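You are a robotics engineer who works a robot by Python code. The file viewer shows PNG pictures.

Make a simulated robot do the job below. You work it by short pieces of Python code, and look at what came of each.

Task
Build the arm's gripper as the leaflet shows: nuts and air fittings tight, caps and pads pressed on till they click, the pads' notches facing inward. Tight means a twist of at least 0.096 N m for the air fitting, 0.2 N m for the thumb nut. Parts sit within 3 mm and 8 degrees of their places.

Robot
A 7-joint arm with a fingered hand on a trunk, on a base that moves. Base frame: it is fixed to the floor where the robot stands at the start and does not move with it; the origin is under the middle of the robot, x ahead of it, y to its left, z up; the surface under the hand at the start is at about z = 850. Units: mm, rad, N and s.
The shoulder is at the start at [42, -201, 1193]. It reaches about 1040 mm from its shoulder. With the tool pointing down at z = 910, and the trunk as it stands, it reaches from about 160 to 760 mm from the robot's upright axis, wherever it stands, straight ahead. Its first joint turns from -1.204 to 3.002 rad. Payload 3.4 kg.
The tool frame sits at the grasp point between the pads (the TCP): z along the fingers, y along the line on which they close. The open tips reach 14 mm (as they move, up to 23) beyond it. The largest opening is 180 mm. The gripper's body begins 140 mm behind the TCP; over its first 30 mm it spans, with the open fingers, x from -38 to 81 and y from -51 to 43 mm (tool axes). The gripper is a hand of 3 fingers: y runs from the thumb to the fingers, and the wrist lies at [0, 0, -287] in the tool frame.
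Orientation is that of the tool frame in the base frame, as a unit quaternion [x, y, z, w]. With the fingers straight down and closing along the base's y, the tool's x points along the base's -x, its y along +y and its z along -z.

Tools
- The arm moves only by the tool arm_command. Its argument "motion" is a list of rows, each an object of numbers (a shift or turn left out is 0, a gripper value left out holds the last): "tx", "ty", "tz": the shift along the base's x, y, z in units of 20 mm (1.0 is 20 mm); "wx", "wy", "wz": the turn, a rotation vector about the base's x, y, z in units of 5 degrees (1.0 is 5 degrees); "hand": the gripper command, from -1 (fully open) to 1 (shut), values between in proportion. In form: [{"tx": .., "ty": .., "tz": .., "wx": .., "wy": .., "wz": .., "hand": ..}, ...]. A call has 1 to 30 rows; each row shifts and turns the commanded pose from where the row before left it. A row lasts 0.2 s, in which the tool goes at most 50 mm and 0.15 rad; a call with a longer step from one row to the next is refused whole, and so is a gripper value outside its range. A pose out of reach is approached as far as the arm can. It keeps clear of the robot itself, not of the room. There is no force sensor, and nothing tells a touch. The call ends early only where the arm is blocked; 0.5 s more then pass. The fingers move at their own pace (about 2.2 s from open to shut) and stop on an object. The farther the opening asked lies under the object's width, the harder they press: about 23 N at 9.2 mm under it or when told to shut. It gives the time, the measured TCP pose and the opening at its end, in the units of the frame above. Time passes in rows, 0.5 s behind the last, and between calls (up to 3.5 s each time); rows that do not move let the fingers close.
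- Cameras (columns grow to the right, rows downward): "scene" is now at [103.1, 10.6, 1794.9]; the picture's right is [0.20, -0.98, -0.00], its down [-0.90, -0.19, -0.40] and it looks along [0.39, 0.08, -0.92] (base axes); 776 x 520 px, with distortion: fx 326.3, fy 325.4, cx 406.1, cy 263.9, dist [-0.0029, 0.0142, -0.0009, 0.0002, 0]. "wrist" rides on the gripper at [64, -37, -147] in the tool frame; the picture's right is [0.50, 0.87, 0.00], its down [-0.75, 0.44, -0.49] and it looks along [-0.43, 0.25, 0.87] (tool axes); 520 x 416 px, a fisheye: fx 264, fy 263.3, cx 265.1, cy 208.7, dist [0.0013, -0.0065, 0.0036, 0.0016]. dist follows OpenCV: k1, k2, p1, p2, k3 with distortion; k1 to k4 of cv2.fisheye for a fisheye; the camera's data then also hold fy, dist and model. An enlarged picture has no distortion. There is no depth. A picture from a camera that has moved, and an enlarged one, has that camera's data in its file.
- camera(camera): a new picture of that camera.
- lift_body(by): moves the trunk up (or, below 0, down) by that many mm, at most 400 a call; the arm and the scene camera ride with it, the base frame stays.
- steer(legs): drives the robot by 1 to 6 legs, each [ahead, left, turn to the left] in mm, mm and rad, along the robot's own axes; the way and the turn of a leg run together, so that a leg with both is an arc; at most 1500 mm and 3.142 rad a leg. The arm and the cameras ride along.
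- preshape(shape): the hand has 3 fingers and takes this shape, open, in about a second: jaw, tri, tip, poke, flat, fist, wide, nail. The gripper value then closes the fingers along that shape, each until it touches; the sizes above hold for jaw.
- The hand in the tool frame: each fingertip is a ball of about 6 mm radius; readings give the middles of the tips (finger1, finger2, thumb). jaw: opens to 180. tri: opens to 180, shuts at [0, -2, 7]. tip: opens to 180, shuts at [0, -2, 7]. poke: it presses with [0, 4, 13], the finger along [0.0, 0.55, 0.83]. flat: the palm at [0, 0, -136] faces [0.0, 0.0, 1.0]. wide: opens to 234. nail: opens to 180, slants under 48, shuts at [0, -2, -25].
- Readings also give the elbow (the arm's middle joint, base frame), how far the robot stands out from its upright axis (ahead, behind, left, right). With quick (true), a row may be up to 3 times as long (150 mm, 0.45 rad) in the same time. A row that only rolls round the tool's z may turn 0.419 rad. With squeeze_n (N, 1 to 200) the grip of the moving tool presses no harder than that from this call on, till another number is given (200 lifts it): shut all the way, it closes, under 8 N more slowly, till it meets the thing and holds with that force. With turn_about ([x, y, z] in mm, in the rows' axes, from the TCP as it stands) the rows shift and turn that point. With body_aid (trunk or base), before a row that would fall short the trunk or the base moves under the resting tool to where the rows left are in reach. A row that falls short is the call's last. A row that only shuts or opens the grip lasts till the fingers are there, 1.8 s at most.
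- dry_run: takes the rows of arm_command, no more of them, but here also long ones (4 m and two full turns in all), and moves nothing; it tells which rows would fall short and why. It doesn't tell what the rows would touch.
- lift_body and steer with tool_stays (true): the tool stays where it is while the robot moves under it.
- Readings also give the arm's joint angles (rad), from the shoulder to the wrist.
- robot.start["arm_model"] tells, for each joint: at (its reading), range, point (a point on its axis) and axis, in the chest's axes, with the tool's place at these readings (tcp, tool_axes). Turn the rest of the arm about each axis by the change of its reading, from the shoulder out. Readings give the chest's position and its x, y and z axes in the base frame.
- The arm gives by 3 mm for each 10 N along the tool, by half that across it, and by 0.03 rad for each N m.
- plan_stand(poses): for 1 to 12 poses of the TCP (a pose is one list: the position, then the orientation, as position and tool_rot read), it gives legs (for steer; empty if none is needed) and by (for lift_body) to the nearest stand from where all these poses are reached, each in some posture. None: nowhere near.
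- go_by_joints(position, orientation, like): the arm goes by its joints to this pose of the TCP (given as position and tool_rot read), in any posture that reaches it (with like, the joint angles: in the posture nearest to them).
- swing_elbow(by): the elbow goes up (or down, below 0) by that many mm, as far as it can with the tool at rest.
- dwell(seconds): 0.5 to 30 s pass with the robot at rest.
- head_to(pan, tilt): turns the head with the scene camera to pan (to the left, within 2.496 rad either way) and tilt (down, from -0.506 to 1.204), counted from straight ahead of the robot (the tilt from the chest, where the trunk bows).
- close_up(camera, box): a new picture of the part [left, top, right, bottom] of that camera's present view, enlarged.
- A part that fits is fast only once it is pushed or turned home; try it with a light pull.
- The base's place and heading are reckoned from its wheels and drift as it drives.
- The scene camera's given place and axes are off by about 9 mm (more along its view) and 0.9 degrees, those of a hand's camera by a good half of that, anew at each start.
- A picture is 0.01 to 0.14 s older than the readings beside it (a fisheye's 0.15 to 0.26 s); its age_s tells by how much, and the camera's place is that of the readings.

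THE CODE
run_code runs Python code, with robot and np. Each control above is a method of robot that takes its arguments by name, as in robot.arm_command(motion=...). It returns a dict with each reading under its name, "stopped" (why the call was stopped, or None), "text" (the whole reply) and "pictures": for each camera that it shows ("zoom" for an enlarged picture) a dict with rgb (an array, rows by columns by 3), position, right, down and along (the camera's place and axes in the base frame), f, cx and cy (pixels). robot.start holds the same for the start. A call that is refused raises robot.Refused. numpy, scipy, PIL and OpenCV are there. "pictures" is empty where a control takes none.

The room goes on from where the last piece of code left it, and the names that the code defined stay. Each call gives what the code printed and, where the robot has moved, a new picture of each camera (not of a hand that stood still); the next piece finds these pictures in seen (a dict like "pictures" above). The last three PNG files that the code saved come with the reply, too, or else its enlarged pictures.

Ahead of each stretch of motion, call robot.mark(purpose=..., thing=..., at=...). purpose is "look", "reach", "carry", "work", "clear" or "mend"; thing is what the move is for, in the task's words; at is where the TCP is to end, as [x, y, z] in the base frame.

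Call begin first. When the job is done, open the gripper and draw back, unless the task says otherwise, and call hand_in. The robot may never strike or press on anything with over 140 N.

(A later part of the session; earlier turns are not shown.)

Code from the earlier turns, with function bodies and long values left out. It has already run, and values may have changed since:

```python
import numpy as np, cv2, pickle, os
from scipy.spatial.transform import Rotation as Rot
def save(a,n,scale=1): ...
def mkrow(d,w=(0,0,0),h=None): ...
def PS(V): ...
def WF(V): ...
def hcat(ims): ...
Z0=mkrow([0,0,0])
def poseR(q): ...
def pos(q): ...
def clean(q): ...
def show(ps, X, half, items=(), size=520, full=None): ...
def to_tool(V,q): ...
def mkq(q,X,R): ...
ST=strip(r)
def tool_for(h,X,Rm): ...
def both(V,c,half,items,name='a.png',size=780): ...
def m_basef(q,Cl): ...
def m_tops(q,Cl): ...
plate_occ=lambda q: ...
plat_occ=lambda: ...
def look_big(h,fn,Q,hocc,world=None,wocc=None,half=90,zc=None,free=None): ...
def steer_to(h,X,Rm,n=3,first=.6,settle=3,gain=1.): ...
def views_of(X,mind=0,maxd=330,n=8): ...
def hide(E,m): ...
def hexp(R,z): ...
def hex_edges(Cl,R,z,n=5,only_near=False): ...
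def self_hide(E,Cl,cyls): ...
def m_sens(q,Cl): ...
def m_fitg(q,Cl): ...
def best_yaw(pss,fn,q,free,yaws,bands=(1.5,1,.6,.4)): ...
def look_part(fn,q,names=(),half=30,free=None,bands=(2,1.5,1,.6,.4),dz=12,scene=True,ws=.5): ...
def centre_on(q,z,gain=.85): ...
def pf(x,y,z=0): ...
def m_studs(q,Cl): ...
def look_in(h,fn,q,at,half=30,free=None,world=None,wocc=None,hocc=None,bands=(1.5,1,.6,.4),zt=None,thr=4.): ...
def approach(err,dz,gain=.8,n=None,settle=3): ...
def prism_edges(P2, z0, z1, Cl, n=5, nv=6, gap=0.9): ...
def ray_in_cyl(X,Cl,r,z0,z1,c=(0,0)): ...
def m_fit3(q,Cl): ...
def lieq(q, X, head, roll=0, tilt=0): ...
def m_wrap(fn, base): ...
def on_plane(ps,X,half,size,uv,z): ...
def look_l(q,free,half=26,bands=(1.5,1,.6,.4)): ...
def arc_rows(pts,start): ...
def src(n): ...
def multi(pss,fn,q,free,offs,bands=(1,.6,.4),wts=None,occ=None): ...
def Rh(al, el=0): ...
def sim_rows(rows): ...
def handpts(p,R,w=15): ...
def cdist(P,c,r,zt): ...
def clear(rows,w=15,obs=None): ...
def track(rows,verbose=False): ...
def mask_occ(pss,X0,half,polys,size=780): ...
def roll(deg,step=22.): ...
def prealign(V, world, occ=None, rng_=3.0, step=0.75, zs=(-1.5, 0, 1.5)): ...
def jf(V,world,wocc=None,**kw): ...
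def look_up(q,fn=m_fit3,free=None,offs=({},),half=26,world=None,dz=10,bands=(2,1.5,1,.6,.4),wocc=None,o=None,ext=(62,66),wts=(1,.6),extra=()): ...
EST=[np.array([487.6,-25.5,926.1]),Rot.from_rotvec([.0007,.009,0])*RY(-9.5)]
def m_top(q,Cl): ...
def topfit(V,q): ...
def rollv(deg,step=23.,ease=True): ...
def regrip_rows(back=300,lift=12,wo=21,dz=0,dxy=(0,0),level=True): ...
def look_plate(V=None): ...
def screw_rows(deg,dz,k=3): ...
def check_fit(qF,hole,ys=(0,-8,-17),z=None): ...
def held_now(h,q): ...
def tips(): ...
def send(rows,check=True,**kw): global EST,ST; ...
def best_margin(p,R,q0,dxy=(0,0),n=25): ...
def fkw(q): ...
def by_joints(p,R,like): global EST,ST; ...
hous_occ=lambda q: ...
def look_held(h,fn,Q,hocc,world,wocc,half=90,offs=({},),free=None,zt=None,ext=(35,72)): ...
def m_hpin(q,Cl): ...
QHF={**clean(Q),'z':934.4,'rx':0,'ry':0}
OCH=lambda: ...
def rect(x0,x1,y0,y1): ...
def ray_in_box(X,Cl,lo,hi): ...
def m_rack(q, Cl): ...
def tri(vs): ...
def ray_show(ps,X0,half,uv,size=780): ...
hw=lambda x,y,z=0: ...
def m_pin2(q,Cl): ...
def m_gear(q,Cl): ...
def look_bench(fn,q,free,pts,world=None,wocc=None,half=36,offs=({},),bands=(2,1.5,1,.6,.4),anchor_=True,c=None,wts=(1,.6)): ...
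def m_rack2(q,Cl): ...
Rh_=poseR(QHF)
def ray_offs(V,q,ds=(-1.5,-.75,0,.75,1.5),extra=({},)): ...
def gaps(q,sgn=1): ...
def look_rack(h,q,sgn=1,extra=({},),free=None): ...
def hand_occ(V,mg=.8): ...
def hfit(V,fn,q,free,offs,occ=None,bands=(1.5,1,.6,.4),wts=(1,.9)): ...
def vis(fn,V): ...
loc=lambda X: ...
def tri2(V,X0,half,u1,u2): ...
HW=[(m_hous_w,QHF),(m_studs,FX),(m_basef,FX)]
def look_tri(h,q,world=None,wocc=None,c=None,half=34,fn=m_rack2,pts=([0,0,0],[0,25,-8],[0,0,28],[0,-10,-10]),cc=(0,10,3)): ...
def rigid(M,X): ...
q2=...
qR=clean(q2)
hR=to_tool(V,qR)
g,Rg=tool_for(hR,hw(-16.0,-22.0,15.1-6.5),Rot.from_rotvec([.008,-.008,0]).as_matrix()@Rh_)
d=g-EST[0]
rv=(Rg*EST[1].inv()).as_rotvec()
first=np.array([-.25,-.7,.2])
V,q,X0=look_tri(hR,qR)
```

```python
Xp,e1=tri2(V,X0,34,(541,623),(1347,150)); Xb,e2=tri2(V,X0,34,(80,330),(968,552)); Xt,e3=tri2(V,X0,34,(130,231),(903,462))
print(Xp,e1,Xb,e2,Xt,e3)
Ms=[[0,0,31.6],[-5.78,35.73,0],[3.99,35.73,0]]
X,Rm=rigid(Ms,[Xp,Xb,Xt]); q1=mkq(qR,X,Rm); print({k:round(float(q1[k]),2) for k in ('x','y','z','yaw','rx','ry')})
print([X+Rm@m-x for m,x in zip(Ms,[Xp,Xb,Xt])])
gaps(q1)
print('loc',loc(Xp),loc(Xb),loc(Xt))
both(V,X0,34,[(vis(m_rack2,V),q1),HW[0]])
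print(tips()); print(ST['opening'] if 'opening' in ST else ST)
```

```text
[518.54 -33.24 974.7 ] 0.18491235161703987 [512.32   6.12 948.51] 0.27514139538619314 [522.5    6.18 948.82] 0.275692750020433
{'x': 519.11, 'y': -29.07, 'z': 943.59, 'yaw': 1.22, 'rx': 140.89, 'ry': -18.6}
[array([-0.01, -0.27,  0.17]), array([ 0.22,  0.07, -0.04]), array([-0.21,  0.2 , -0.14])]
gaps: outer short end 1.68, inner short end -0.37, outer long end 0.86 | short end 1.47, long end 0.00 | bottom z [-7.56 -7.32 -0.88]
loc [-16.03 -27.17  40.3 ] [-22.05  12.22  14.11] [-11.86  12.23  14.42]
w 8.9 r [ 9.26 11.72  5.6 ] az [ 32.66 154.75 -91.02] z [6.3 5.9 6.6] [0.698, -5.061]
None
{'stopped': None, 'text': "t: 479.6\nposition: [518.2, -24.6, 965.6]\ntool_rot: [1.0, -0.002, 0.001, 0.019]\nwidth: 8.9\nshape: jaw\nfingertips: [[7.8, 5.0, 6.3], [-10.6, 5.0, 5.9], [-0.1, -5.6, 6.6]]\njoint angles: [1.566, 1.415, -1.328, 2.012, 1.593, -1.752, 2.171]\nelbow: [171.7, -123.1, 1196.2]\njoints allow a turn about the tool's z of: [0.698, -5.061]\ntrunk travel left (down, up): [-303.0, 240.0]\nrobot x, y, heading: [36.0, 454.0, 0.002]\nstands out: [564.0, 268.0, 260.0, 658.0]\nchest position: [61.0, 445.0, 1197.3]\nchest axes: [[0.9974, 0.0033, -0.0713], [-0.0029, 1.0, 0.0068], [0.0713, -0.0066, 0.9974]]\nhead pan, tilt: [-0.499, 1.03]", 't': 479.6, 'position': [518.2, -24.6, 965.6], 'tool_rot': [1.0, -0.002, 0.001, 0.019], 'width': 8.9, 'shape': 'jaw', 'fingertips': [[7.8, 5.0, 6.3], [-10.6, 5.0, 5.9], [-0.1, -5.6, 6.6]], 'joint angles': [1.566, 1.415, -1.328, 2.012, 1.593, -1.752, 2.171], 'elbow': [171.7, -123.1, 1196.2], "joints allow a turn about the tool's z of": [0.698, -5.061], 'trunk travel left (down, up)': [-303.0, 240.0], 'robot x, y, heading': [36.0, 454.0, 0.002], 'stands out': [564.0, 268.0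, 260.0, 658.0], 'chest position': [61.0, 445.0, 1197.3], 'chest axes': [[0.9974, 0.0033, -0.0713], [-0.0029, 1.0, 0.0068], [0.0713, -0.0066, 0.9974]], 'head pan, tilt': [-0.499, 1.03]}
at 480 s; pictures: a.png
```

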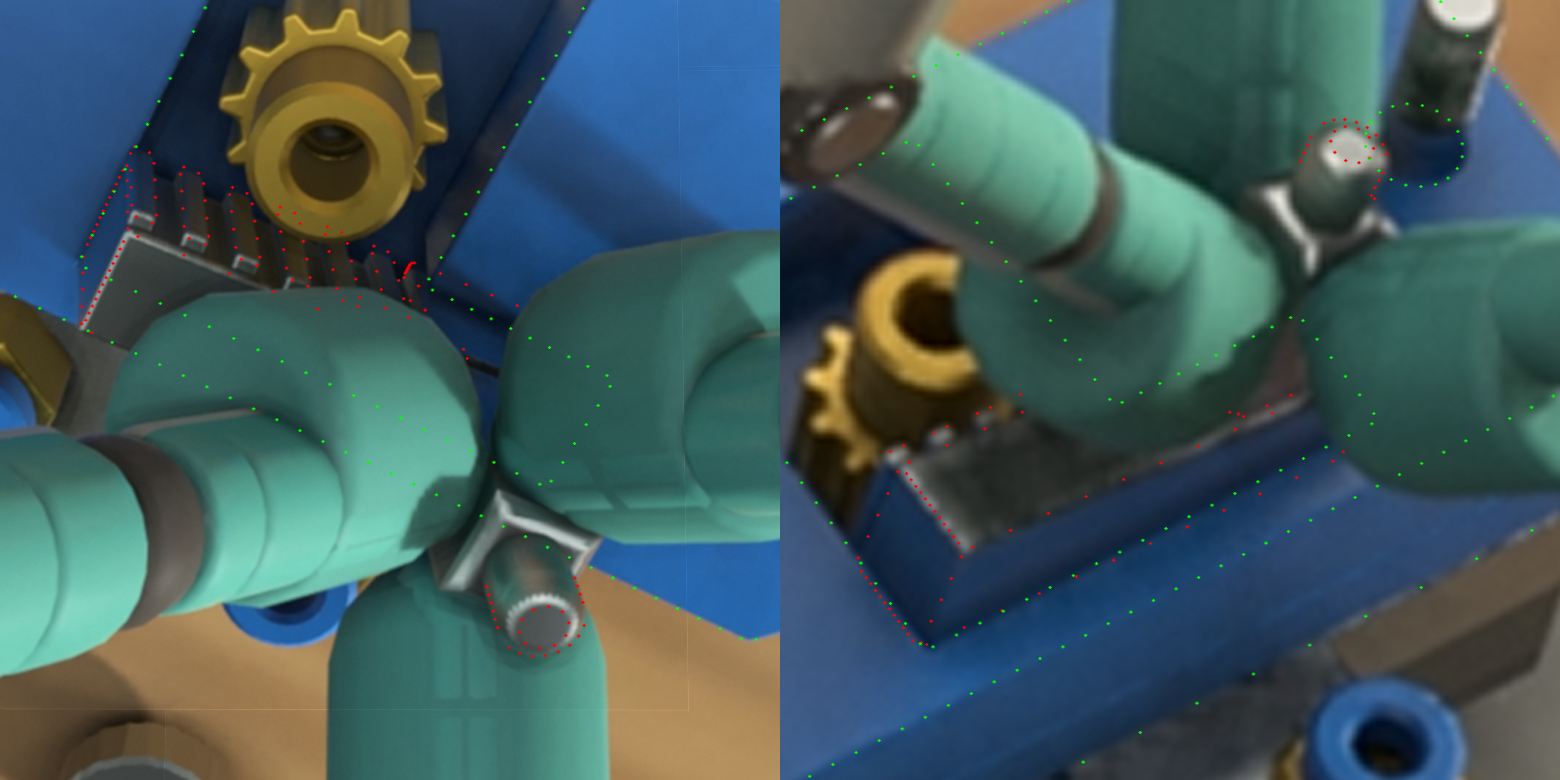

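```python
qR=q1; hR=to_tool(V,qR)
def rack_pose(corner,rx,sgn=1,xl=-15.97):
    # pose of the rack whose long-end bottom edge middle lies at housing-local (xl, corner y, corner z)
    Rl=Rot.from_rotvec([rx*1e-3,0,0]).as_matrix(); Rz=poseR(QHF)@np.diag([sgn,sgn,1.])
    Pl=np.array([xl,corner[0],corner[1]])-Rl@[0,35.73,-15.1]
    return pos(QHF)+Rz@Pl,Rz@Rl
X,Rm=rack_pose((13.8,0.4),50)
g,Rg=tool_for(hR,X,Rm); print(g-EST[0],(Rg*EST[1].inv()).as_rotvec()*1e3); gaps(mkq(qR,X,Rm))
robot.mark(purpose='mend',thing='rack',at=[float(v) for v in g])
steer_to(hR,X,Rm,n=3,first=1.)
V,q,X0=look_tri(hR,qR); gaps(q)
```

```text
[-0.02  2.37  4.15] [-90.74  20.37 -15.45]
gaps: outer short end 0.65, inner short end 0.66, outer long end 0.65 | short end 0.45, long end 0.61 | bottom z [-1.99 -1.99  0.4 ]
t 480.9 pos [518.3, -21.4, 970.4] yaw 178.7 lean(mrad) -19 -126 w 8.5 q [1.663, 1.377, -1.429, 2.046, 1.553, -1.812, 2.253] stopped None
   read-est [-1.01  2.55  0.27] rot [ 3.19 -2.99 -1.23]
prealign [ 1.25 -1.2   0.  ] 2.84
 inl ['238/290 0.10', '206/390 0.11'] x [ 0.09  0.01  0.02  0.19 -0.11 -0.06] sd [0.17 0.19 0.12 0.8  0.82 0.67] scene [-0.1   0.03  0.03  0.04  0.01 -0.05]
tool [518.93 -21.7  970.82] yaw 178.69 tilt [-128.65   22.21] vs est [-0.38  2.24  0.68]
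gaps: outer short end 0.26, inner short end 1.05, outer long end 0.36 | short end 2.72, long end -1.66 | bottom z [-1.31 -1.31  1.09]
at 481 s; pictures: scene, wrist, a.png
```

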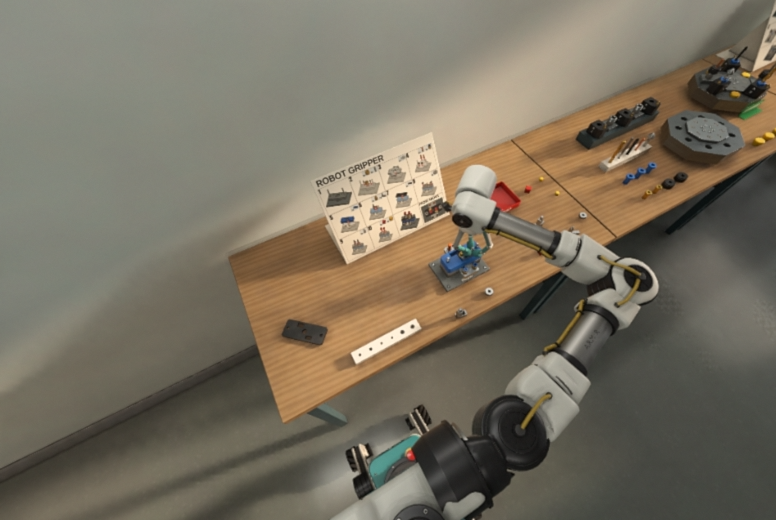

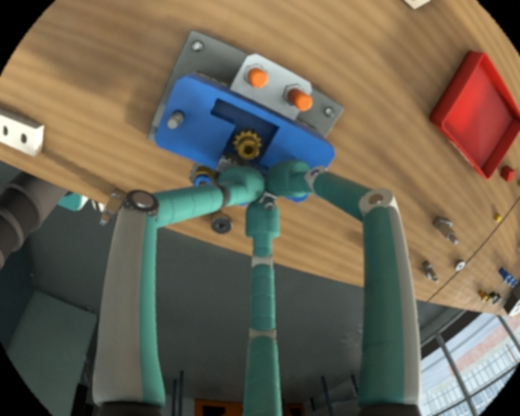

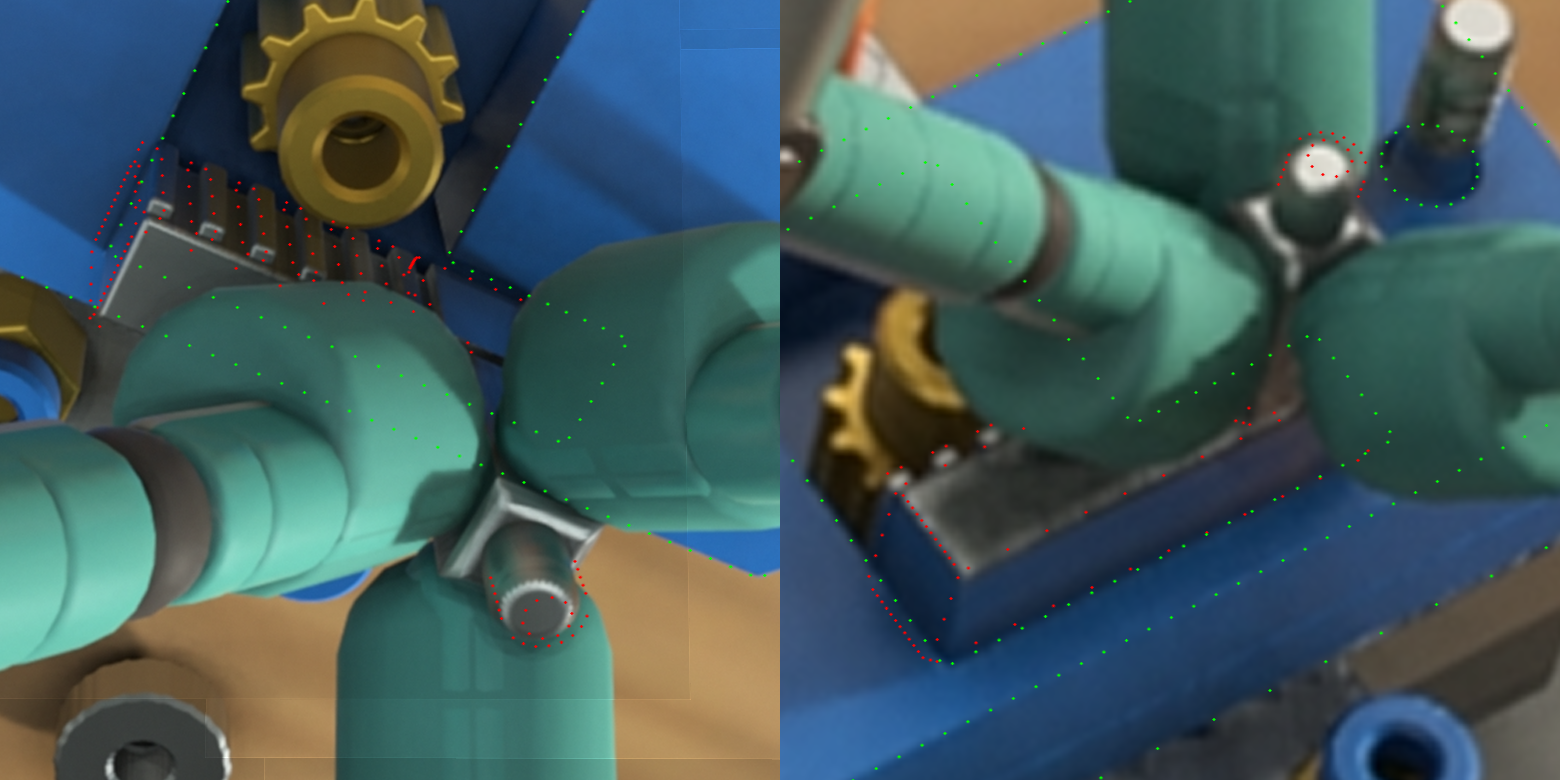

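```python
def rack_from(V,X0,up,ub,ut,half=34,sgn=1,q=None):
    q=q or qR
    Xs=[tri2(V,X0,half,*u) for u in (up,ub,ut)]; Ms=[[0,0,31.6],[-5.78,35.73,0],[3.99,35.73,0]]
    X,Rm=rigid(Ms,[x[0] for x in Xs]); q1=mkq(q,X,Rm); print({k:round(float(q1[k]),2) for k in ('x','y','z','yaw','rx','ry')},'ray miss',np.round([x[1] for x in Xs],2),'res',np.round([np.linalg.norm(X+Rm@m-x[0]) for m,x in zip(Ms,Xs)],2))
    gaps(q1,sgn); both(V,X0,half,[(vis(m_rack2,V),q1),HW[0]]); return q1
q1=rack_from(V,X0,((537,609),(1321,165)),((99,316),(965,575)),((148,221),(903,487)))
print(tips())
```

```text
{'x': 518.35, 'y': -27.22, 'z': 948.75, 'yaw': -0.08, 'rx': 9.64, 'ry': -3.24} ray miss [0.09 0.26 0.22] res [0.37 0.16 0.3 ]
gaps: outer short end 0.40, inner short end 0.91, outer long end 0.72 | short end 1.36, long end -0.36 | bottom z [-0.89 -0.85 -0.43]
w 8.5 r [ 9.04 11.32  5.6 ] az [ 27.7  144.34 -91.02] z [7.  6.4 6.6] [0.698, -5.236]
None
at 481 s; pictures: a.png
```

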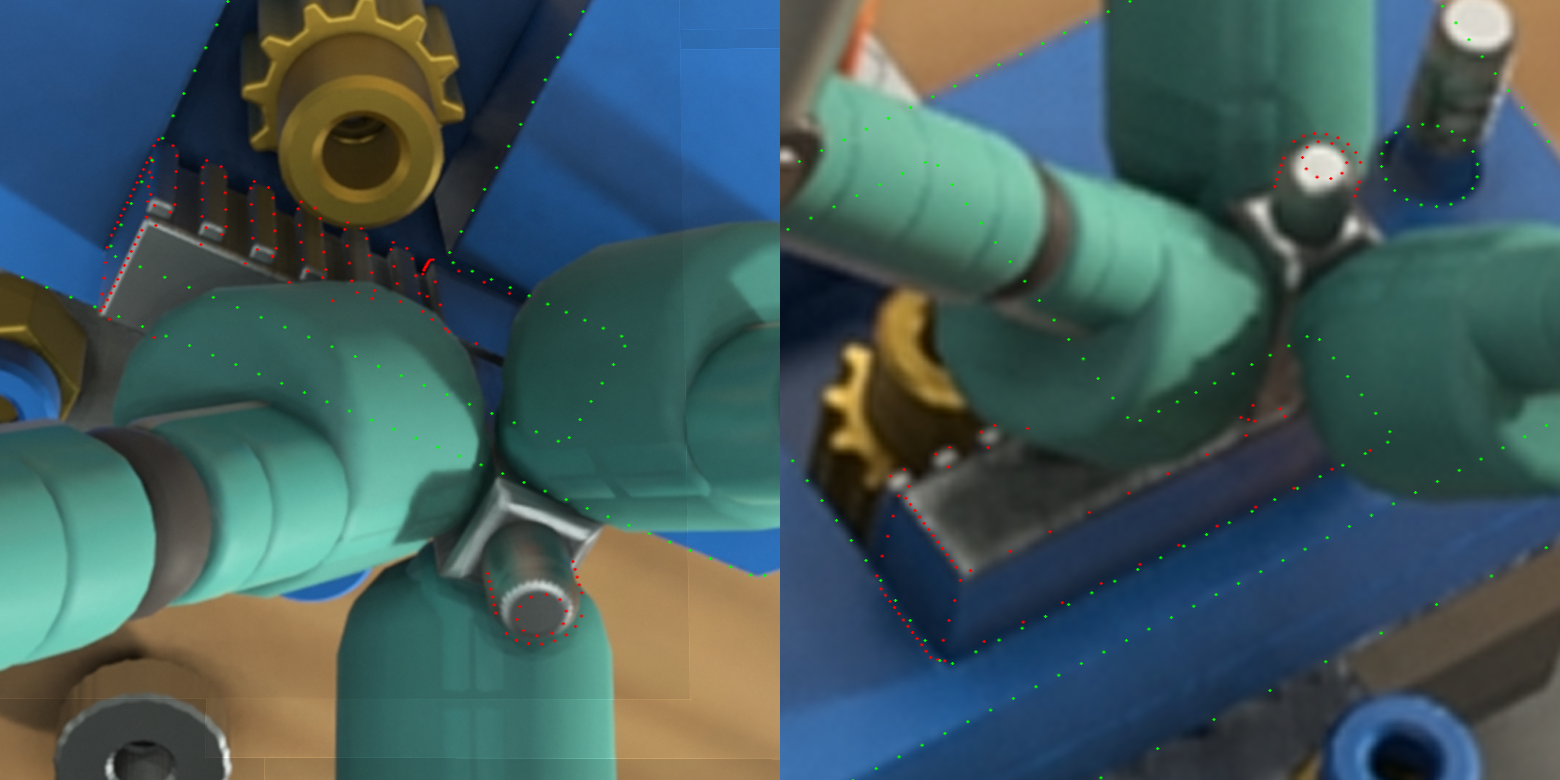

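```python
qR=q1; hR=to_tool(V,qR)
robot.mark(purpose='carry',thing='rack',at=[519.0,-22.7,970.8])
send([mkrow([0.05,-0.55,0])]*2+[Z0]*3)
V,q,X0=look_tri(hR,qR); gaps(q); tips()
```

```text
t 482.0 pos [518.1, -22.6, 970.6] yaw 178.6 lean(mrad) -19 -127 w 9.0 q [1.662, 1.379, -1.428, 2.042, 1.553, -1.81, 2.248] stopped None
   read-est [-0.93  0.2  -0.22] rot [ 0.79 -2.81 -1.06]
prealign [-0.15 -1.55 -0.7 ] 2.98
 inl ['222/294 0.09', '207/381 0.10'] x [ 0.25  0.02  0.79  0.52 -0.48 -0.93] sd [0.15 0.18 0.12 0.8  0.73 0.58] scene [-0.02  0.13  0.07  0.03  0.01 -0.04]
tool [519.39 -22.42 970.61] yaw 178.64 tilt [-126.74   21.27] vs est [ 0.36  0.39 -0.2 ]
gaps: outer short end 0.89, inner short end 0.42, outer long end 1.25 | short end 0.72, long end 0.28 | bottom z [-1.13 -1.08 -0.58]
w 9.0 r [ 9.21 10.6   5.6 ] az [ 34.38 153.68 -91.02] z [5.3 5.6 6.6] [0.698, -5.236]
at 482 s; pictures: scene, wrist, a.png
```

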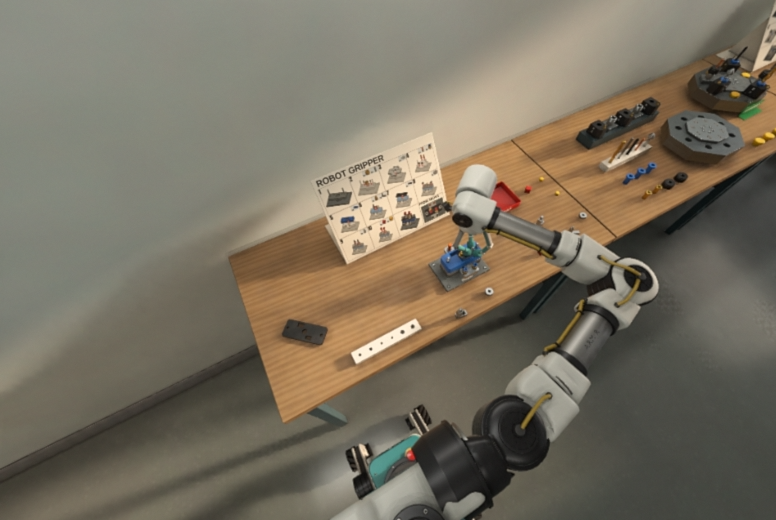

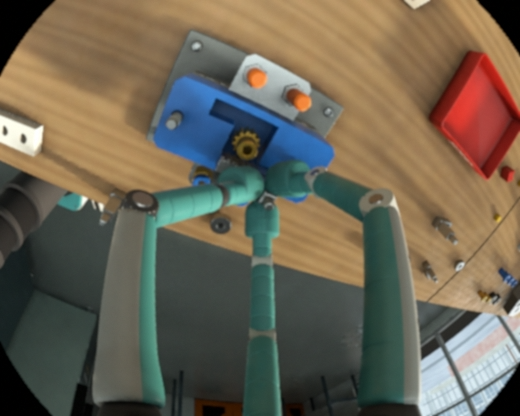

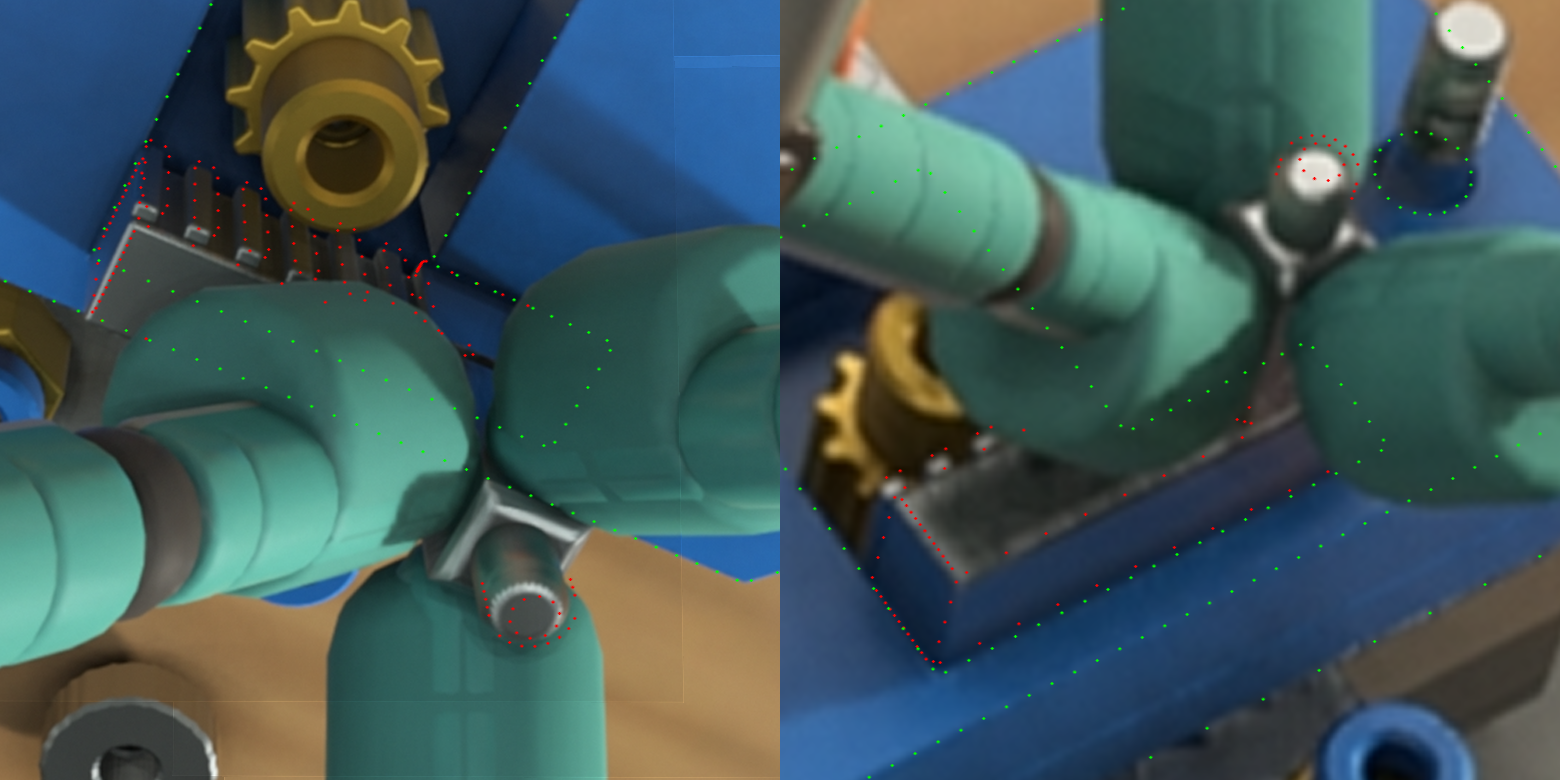

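```python
q1=rack_from(V,X0,((527,613),(1316,174)),((87,319),(959,582)),((134,224),(896,494)))
Xc=pos(q1)+poseR(q1)@[0,35.7,-13]
im=hcat([show(ps,Xc,12,[],780,full=f) for ps,f in ((PS(V),WF(V)),(V.get('SS'),None))]).astype(float)
save(np.clip((im/255)**.6*300,0,255).astype(np.uint8),'b.png')
both(V,Xc,12,[(vis(m_rack2,V),q1),HW[0]],'c.png')
```

```text
{'x': 518.99, 'y': -27.48, 'z': 948.25, 'yaw': 0.65, 'rx': 17.8, 'ry': -19.93} ray miss [0.3  0.09 0.07] res [0.38 0.16 0.28]
gaps: outer short end 1.45, inner short end -0.14, outer long end 1.14 | short end 1.15, long end -0.14 | bottom z [-1.57 -1.34 -0.73]
at 482 s; pictures: a.png, b.png, c.png
```

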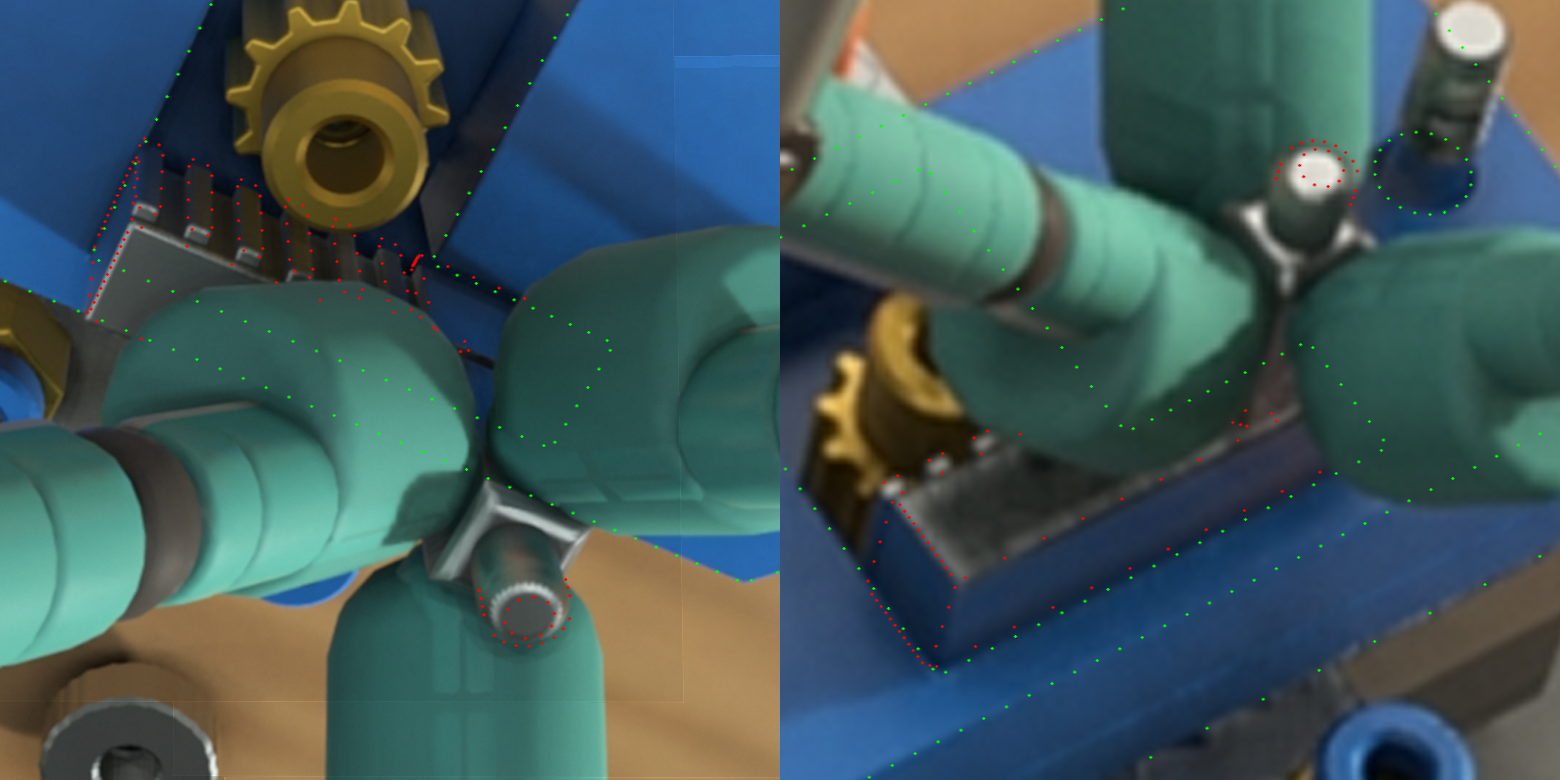

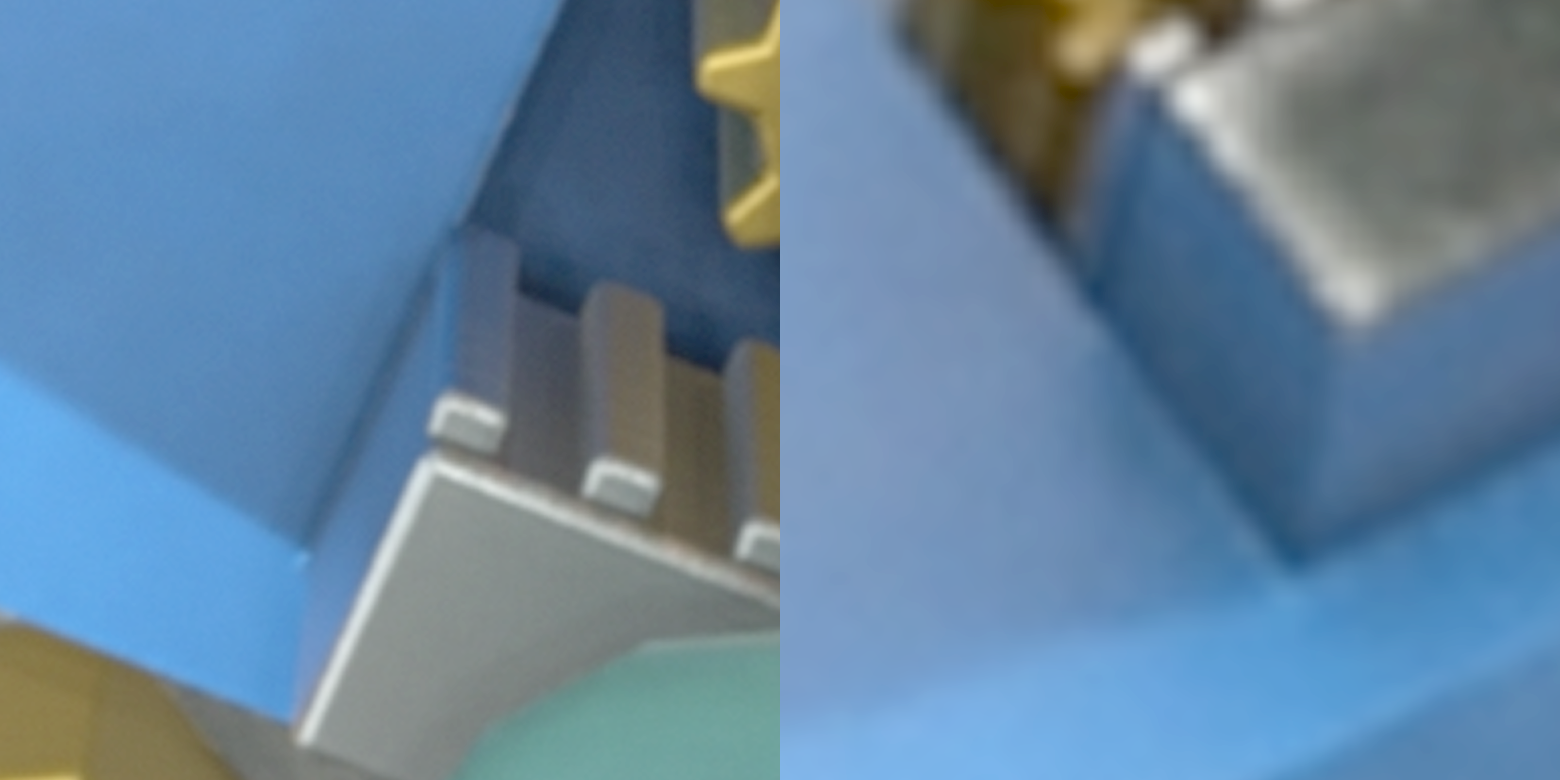

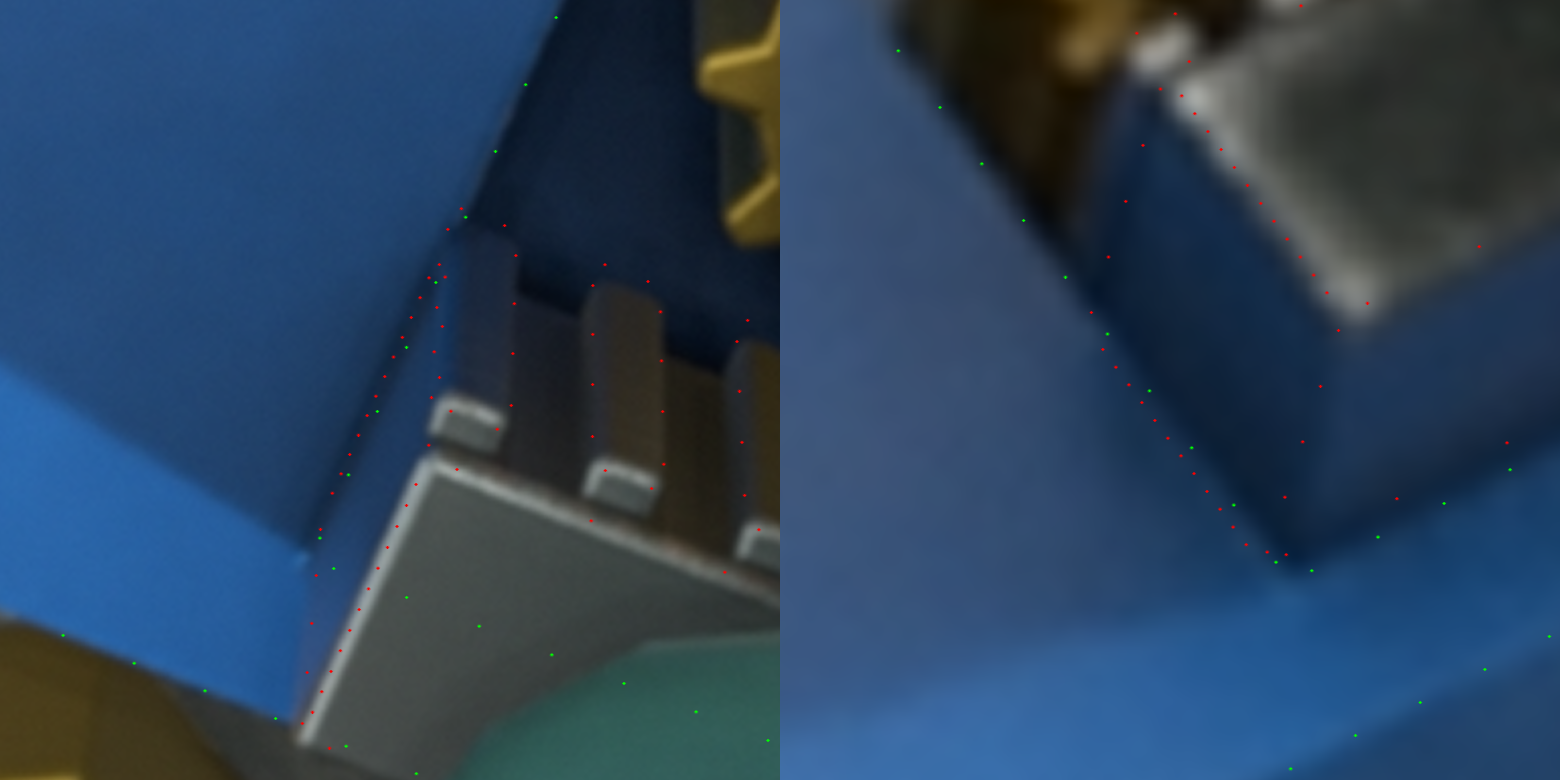

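```python
qR=q1; hR=to_tool(V,qR)
robot.mark(purpose='carry',thing='rack',at=[519.0,-23.2,970.7])
send([mkrow([-0.2,-0.4,0.08])]*2+[Z0]*3)
V,q,X0=look_tri(hR,qR); gaps(q); tips()
Xc=pos(q)+poseR(q)@[0,35.7,-13]
both(V,Xc,12,[(vis(m_rack2,V),q),HW[0]],'c.png')
```

```text
t 483.1 pos [518.2, -23.0, 970.3] yaw 178.6 lean(mrad) -19 -127 w 9.1 q [1.662, 1.379, -1.429, 2.04, 1.553, -1.808, 2.246] stopped None
   read-est [-0.79  0.22 -0.47] rot [-1.1  -1.75 -0.14]
prealign [ 0.2  -1.55  0.  ] 2.96
 inl ['222/291 0.09', '210/379 0.11'] x [-0.02 -0.08 -0.    0.95 -0.42 -0.98] sd [0.15 0.17 0.11 0.78 0.72 0.57] scene [ 0.01 -0.08  0.04  0.    0.01 -0.03]
tool [519.53 -22.92 970.21] yaw 178.63 tilt [-126.2    21.55] vs est [ 0.53  0.3  -0.57]
gaps: outer short end 1.57, inner short end -0.25, outer long end 1.27 | short end 0.67, long end 0.34 | bottom z [-1.99 -1.76 -1.12]
w 9.1 r [8.77 9.94 5.81] az [ 24.23 151.11 -87.04] z [5.6 6.6 5.8] [0.698, -5.236]
at 483 s; pictures: scene, wrist, a.png, c.png
```

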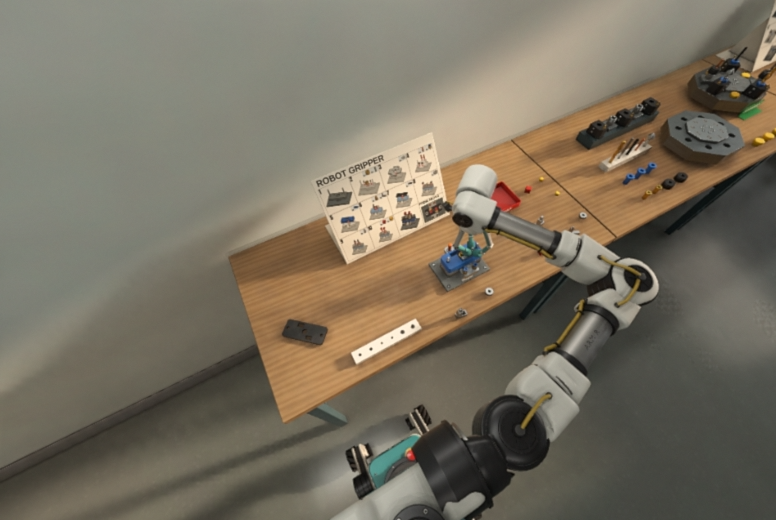

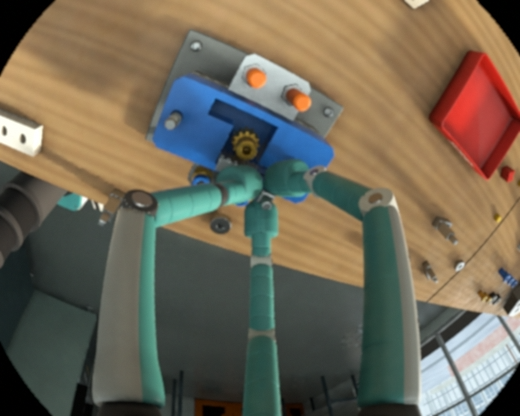

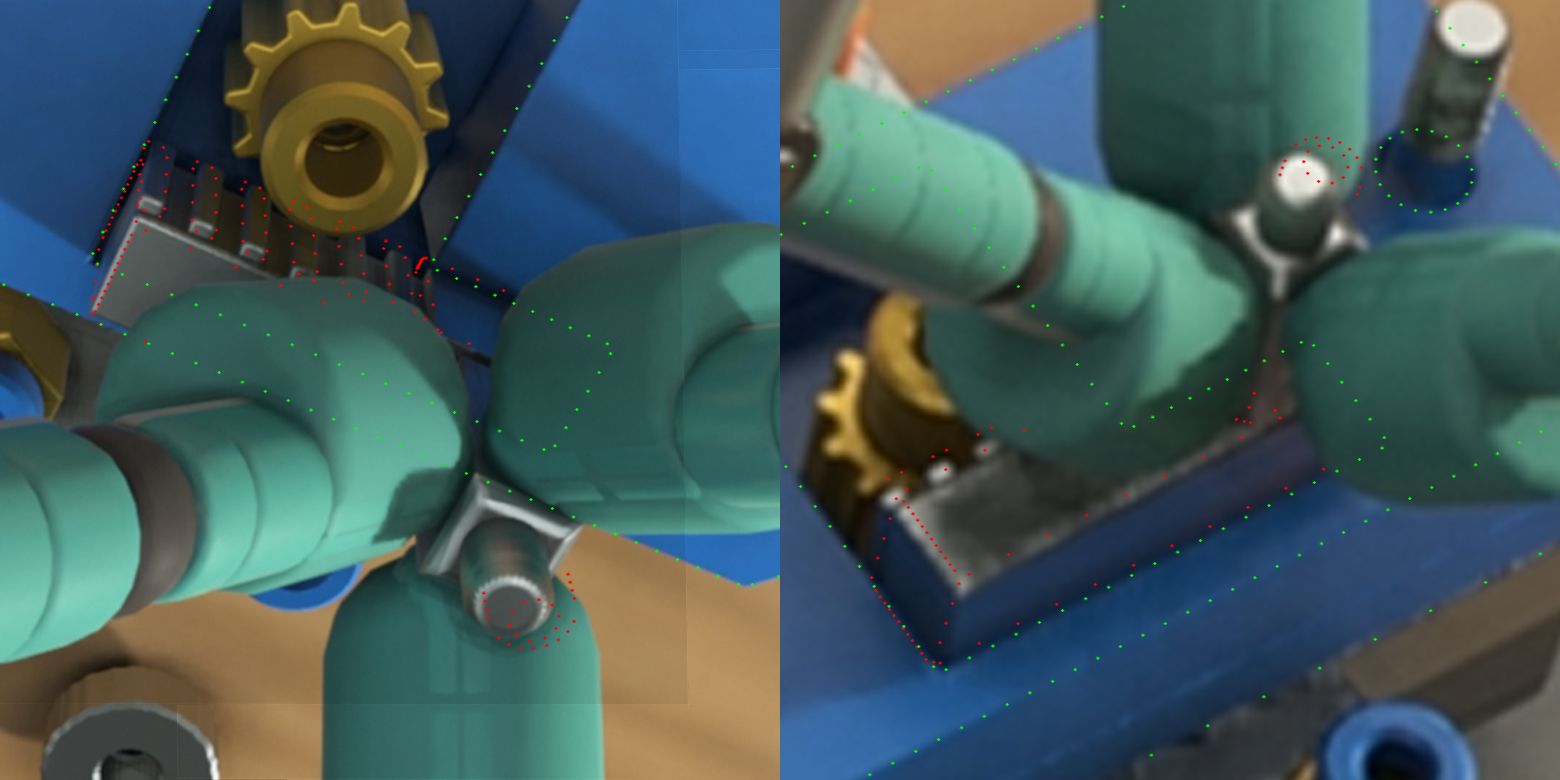

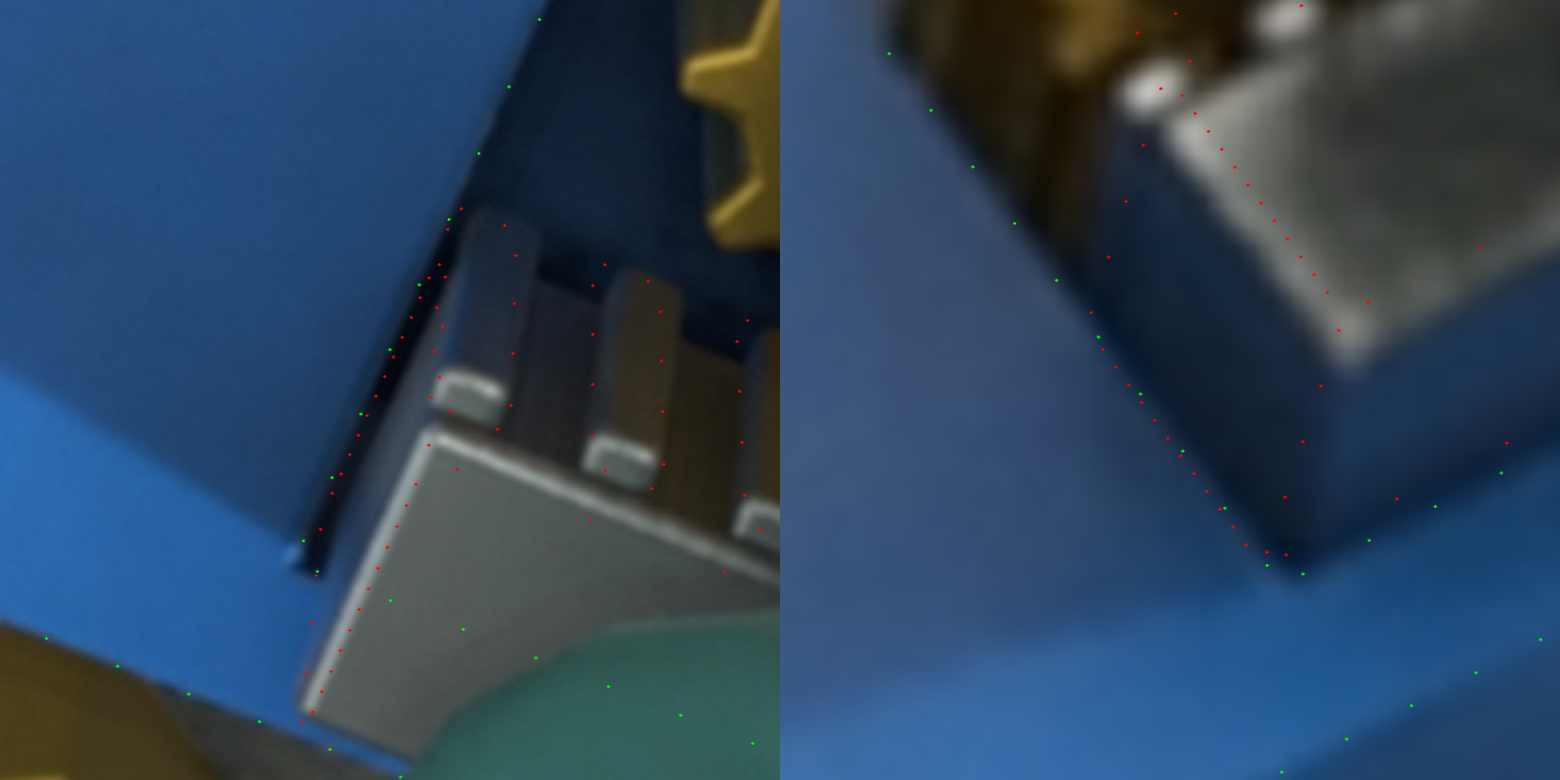

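```python
q1=rack_from(V,X0,((510,604),(1301,178)),((93,313),(959,594)),((139,217),(899,505)))
```

```text
{'x': 518.9, 'y': -28.01, 'z': 947.78, 'yaw': 0.57, 'rx': -44.66, 'ry': -7.25} ray miss [0.18 0.16 0.23] res [0.37 0.14 0.34]
gaps: outer short end 1.14, inner short end 0.17, outer long end 0.92 | short end -0.30, long end 1.35 | bottom z [-1.2  -1.13 -3.34]
at 483 s; pictures: a.png
```

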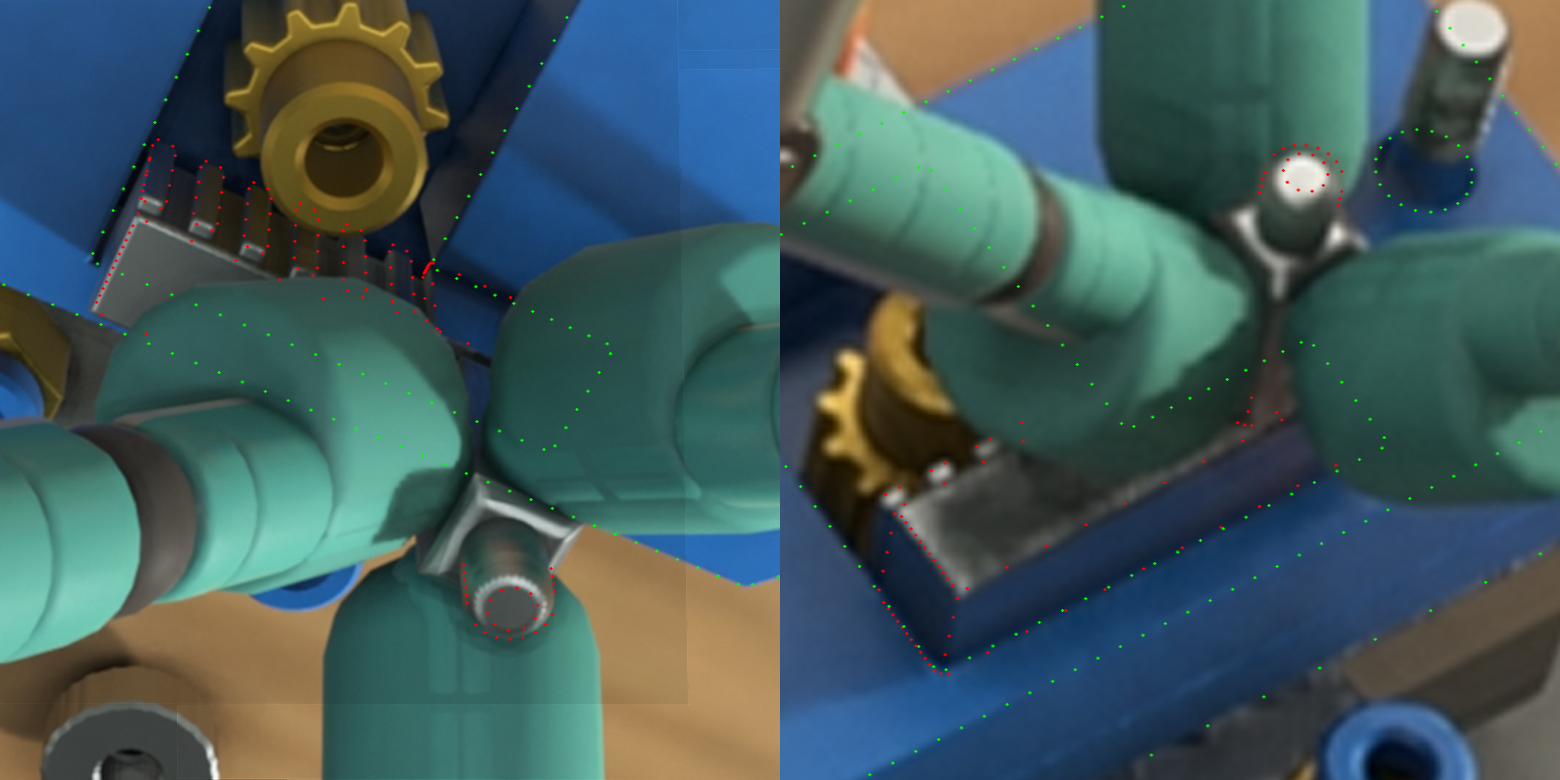

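```python
qR=q1; hR=to_tool(V,qR)
robot.mark(purpose='carry',thing='rack',at=[519.3,-22.4,966.2])
send([mkrow([-0.15,0.45,-0.4]),mkrow([0,0.15,-1.2]),mkrow([0,0,-1.2]),mkrow([0,0,-1.2])]+[Z0]*3)
V,q,X0=look_tri(hR,qR); gaps(q); tips()
```

```text
t 484.7 pos [518.3, -22.4, 966.1] yaw 178.5 lean(mrad) -20 -127 w 9.1 q [1.653, 1.382, -1.433, 2.044, 1.546, -1.799, 2.244] stopped None
   read-est [-1.08 -0.08 -0.11] rot [-1.66 -2.13 -1.9 ]
prealign [-1.2  -0.15  0.  ] 3.2
 inl ['231/304 0.09', '202/386 0.11'] x [ 0.06 -0.12  0.44  0.78 -0.24 -1.09] sd [0.15 0.17 0.11 0.79 0.71 0.57] scene [-0.03  0.08  0.04  0.03 -0.01 -0.05]
tool [519.09 -23.5  965.57] yaw 178.61 tilt [-126.63   21.58] vs est [-0.29 -1.18 -0.63]
gaps: outer short end 0.69, inner short end 0.62, outer long end 0.49 | short end -0.90, long end 1.95 | bottom z [-5.83 -5.75 -7.99]
w 9.1 r [8.77 9.94 5.81] az [ 24.23 151.11 -87.04] z [5.6 6.6 5.8] [0.698, -5.236]
at 485 s; pictures: scene, wrist, a.png
```

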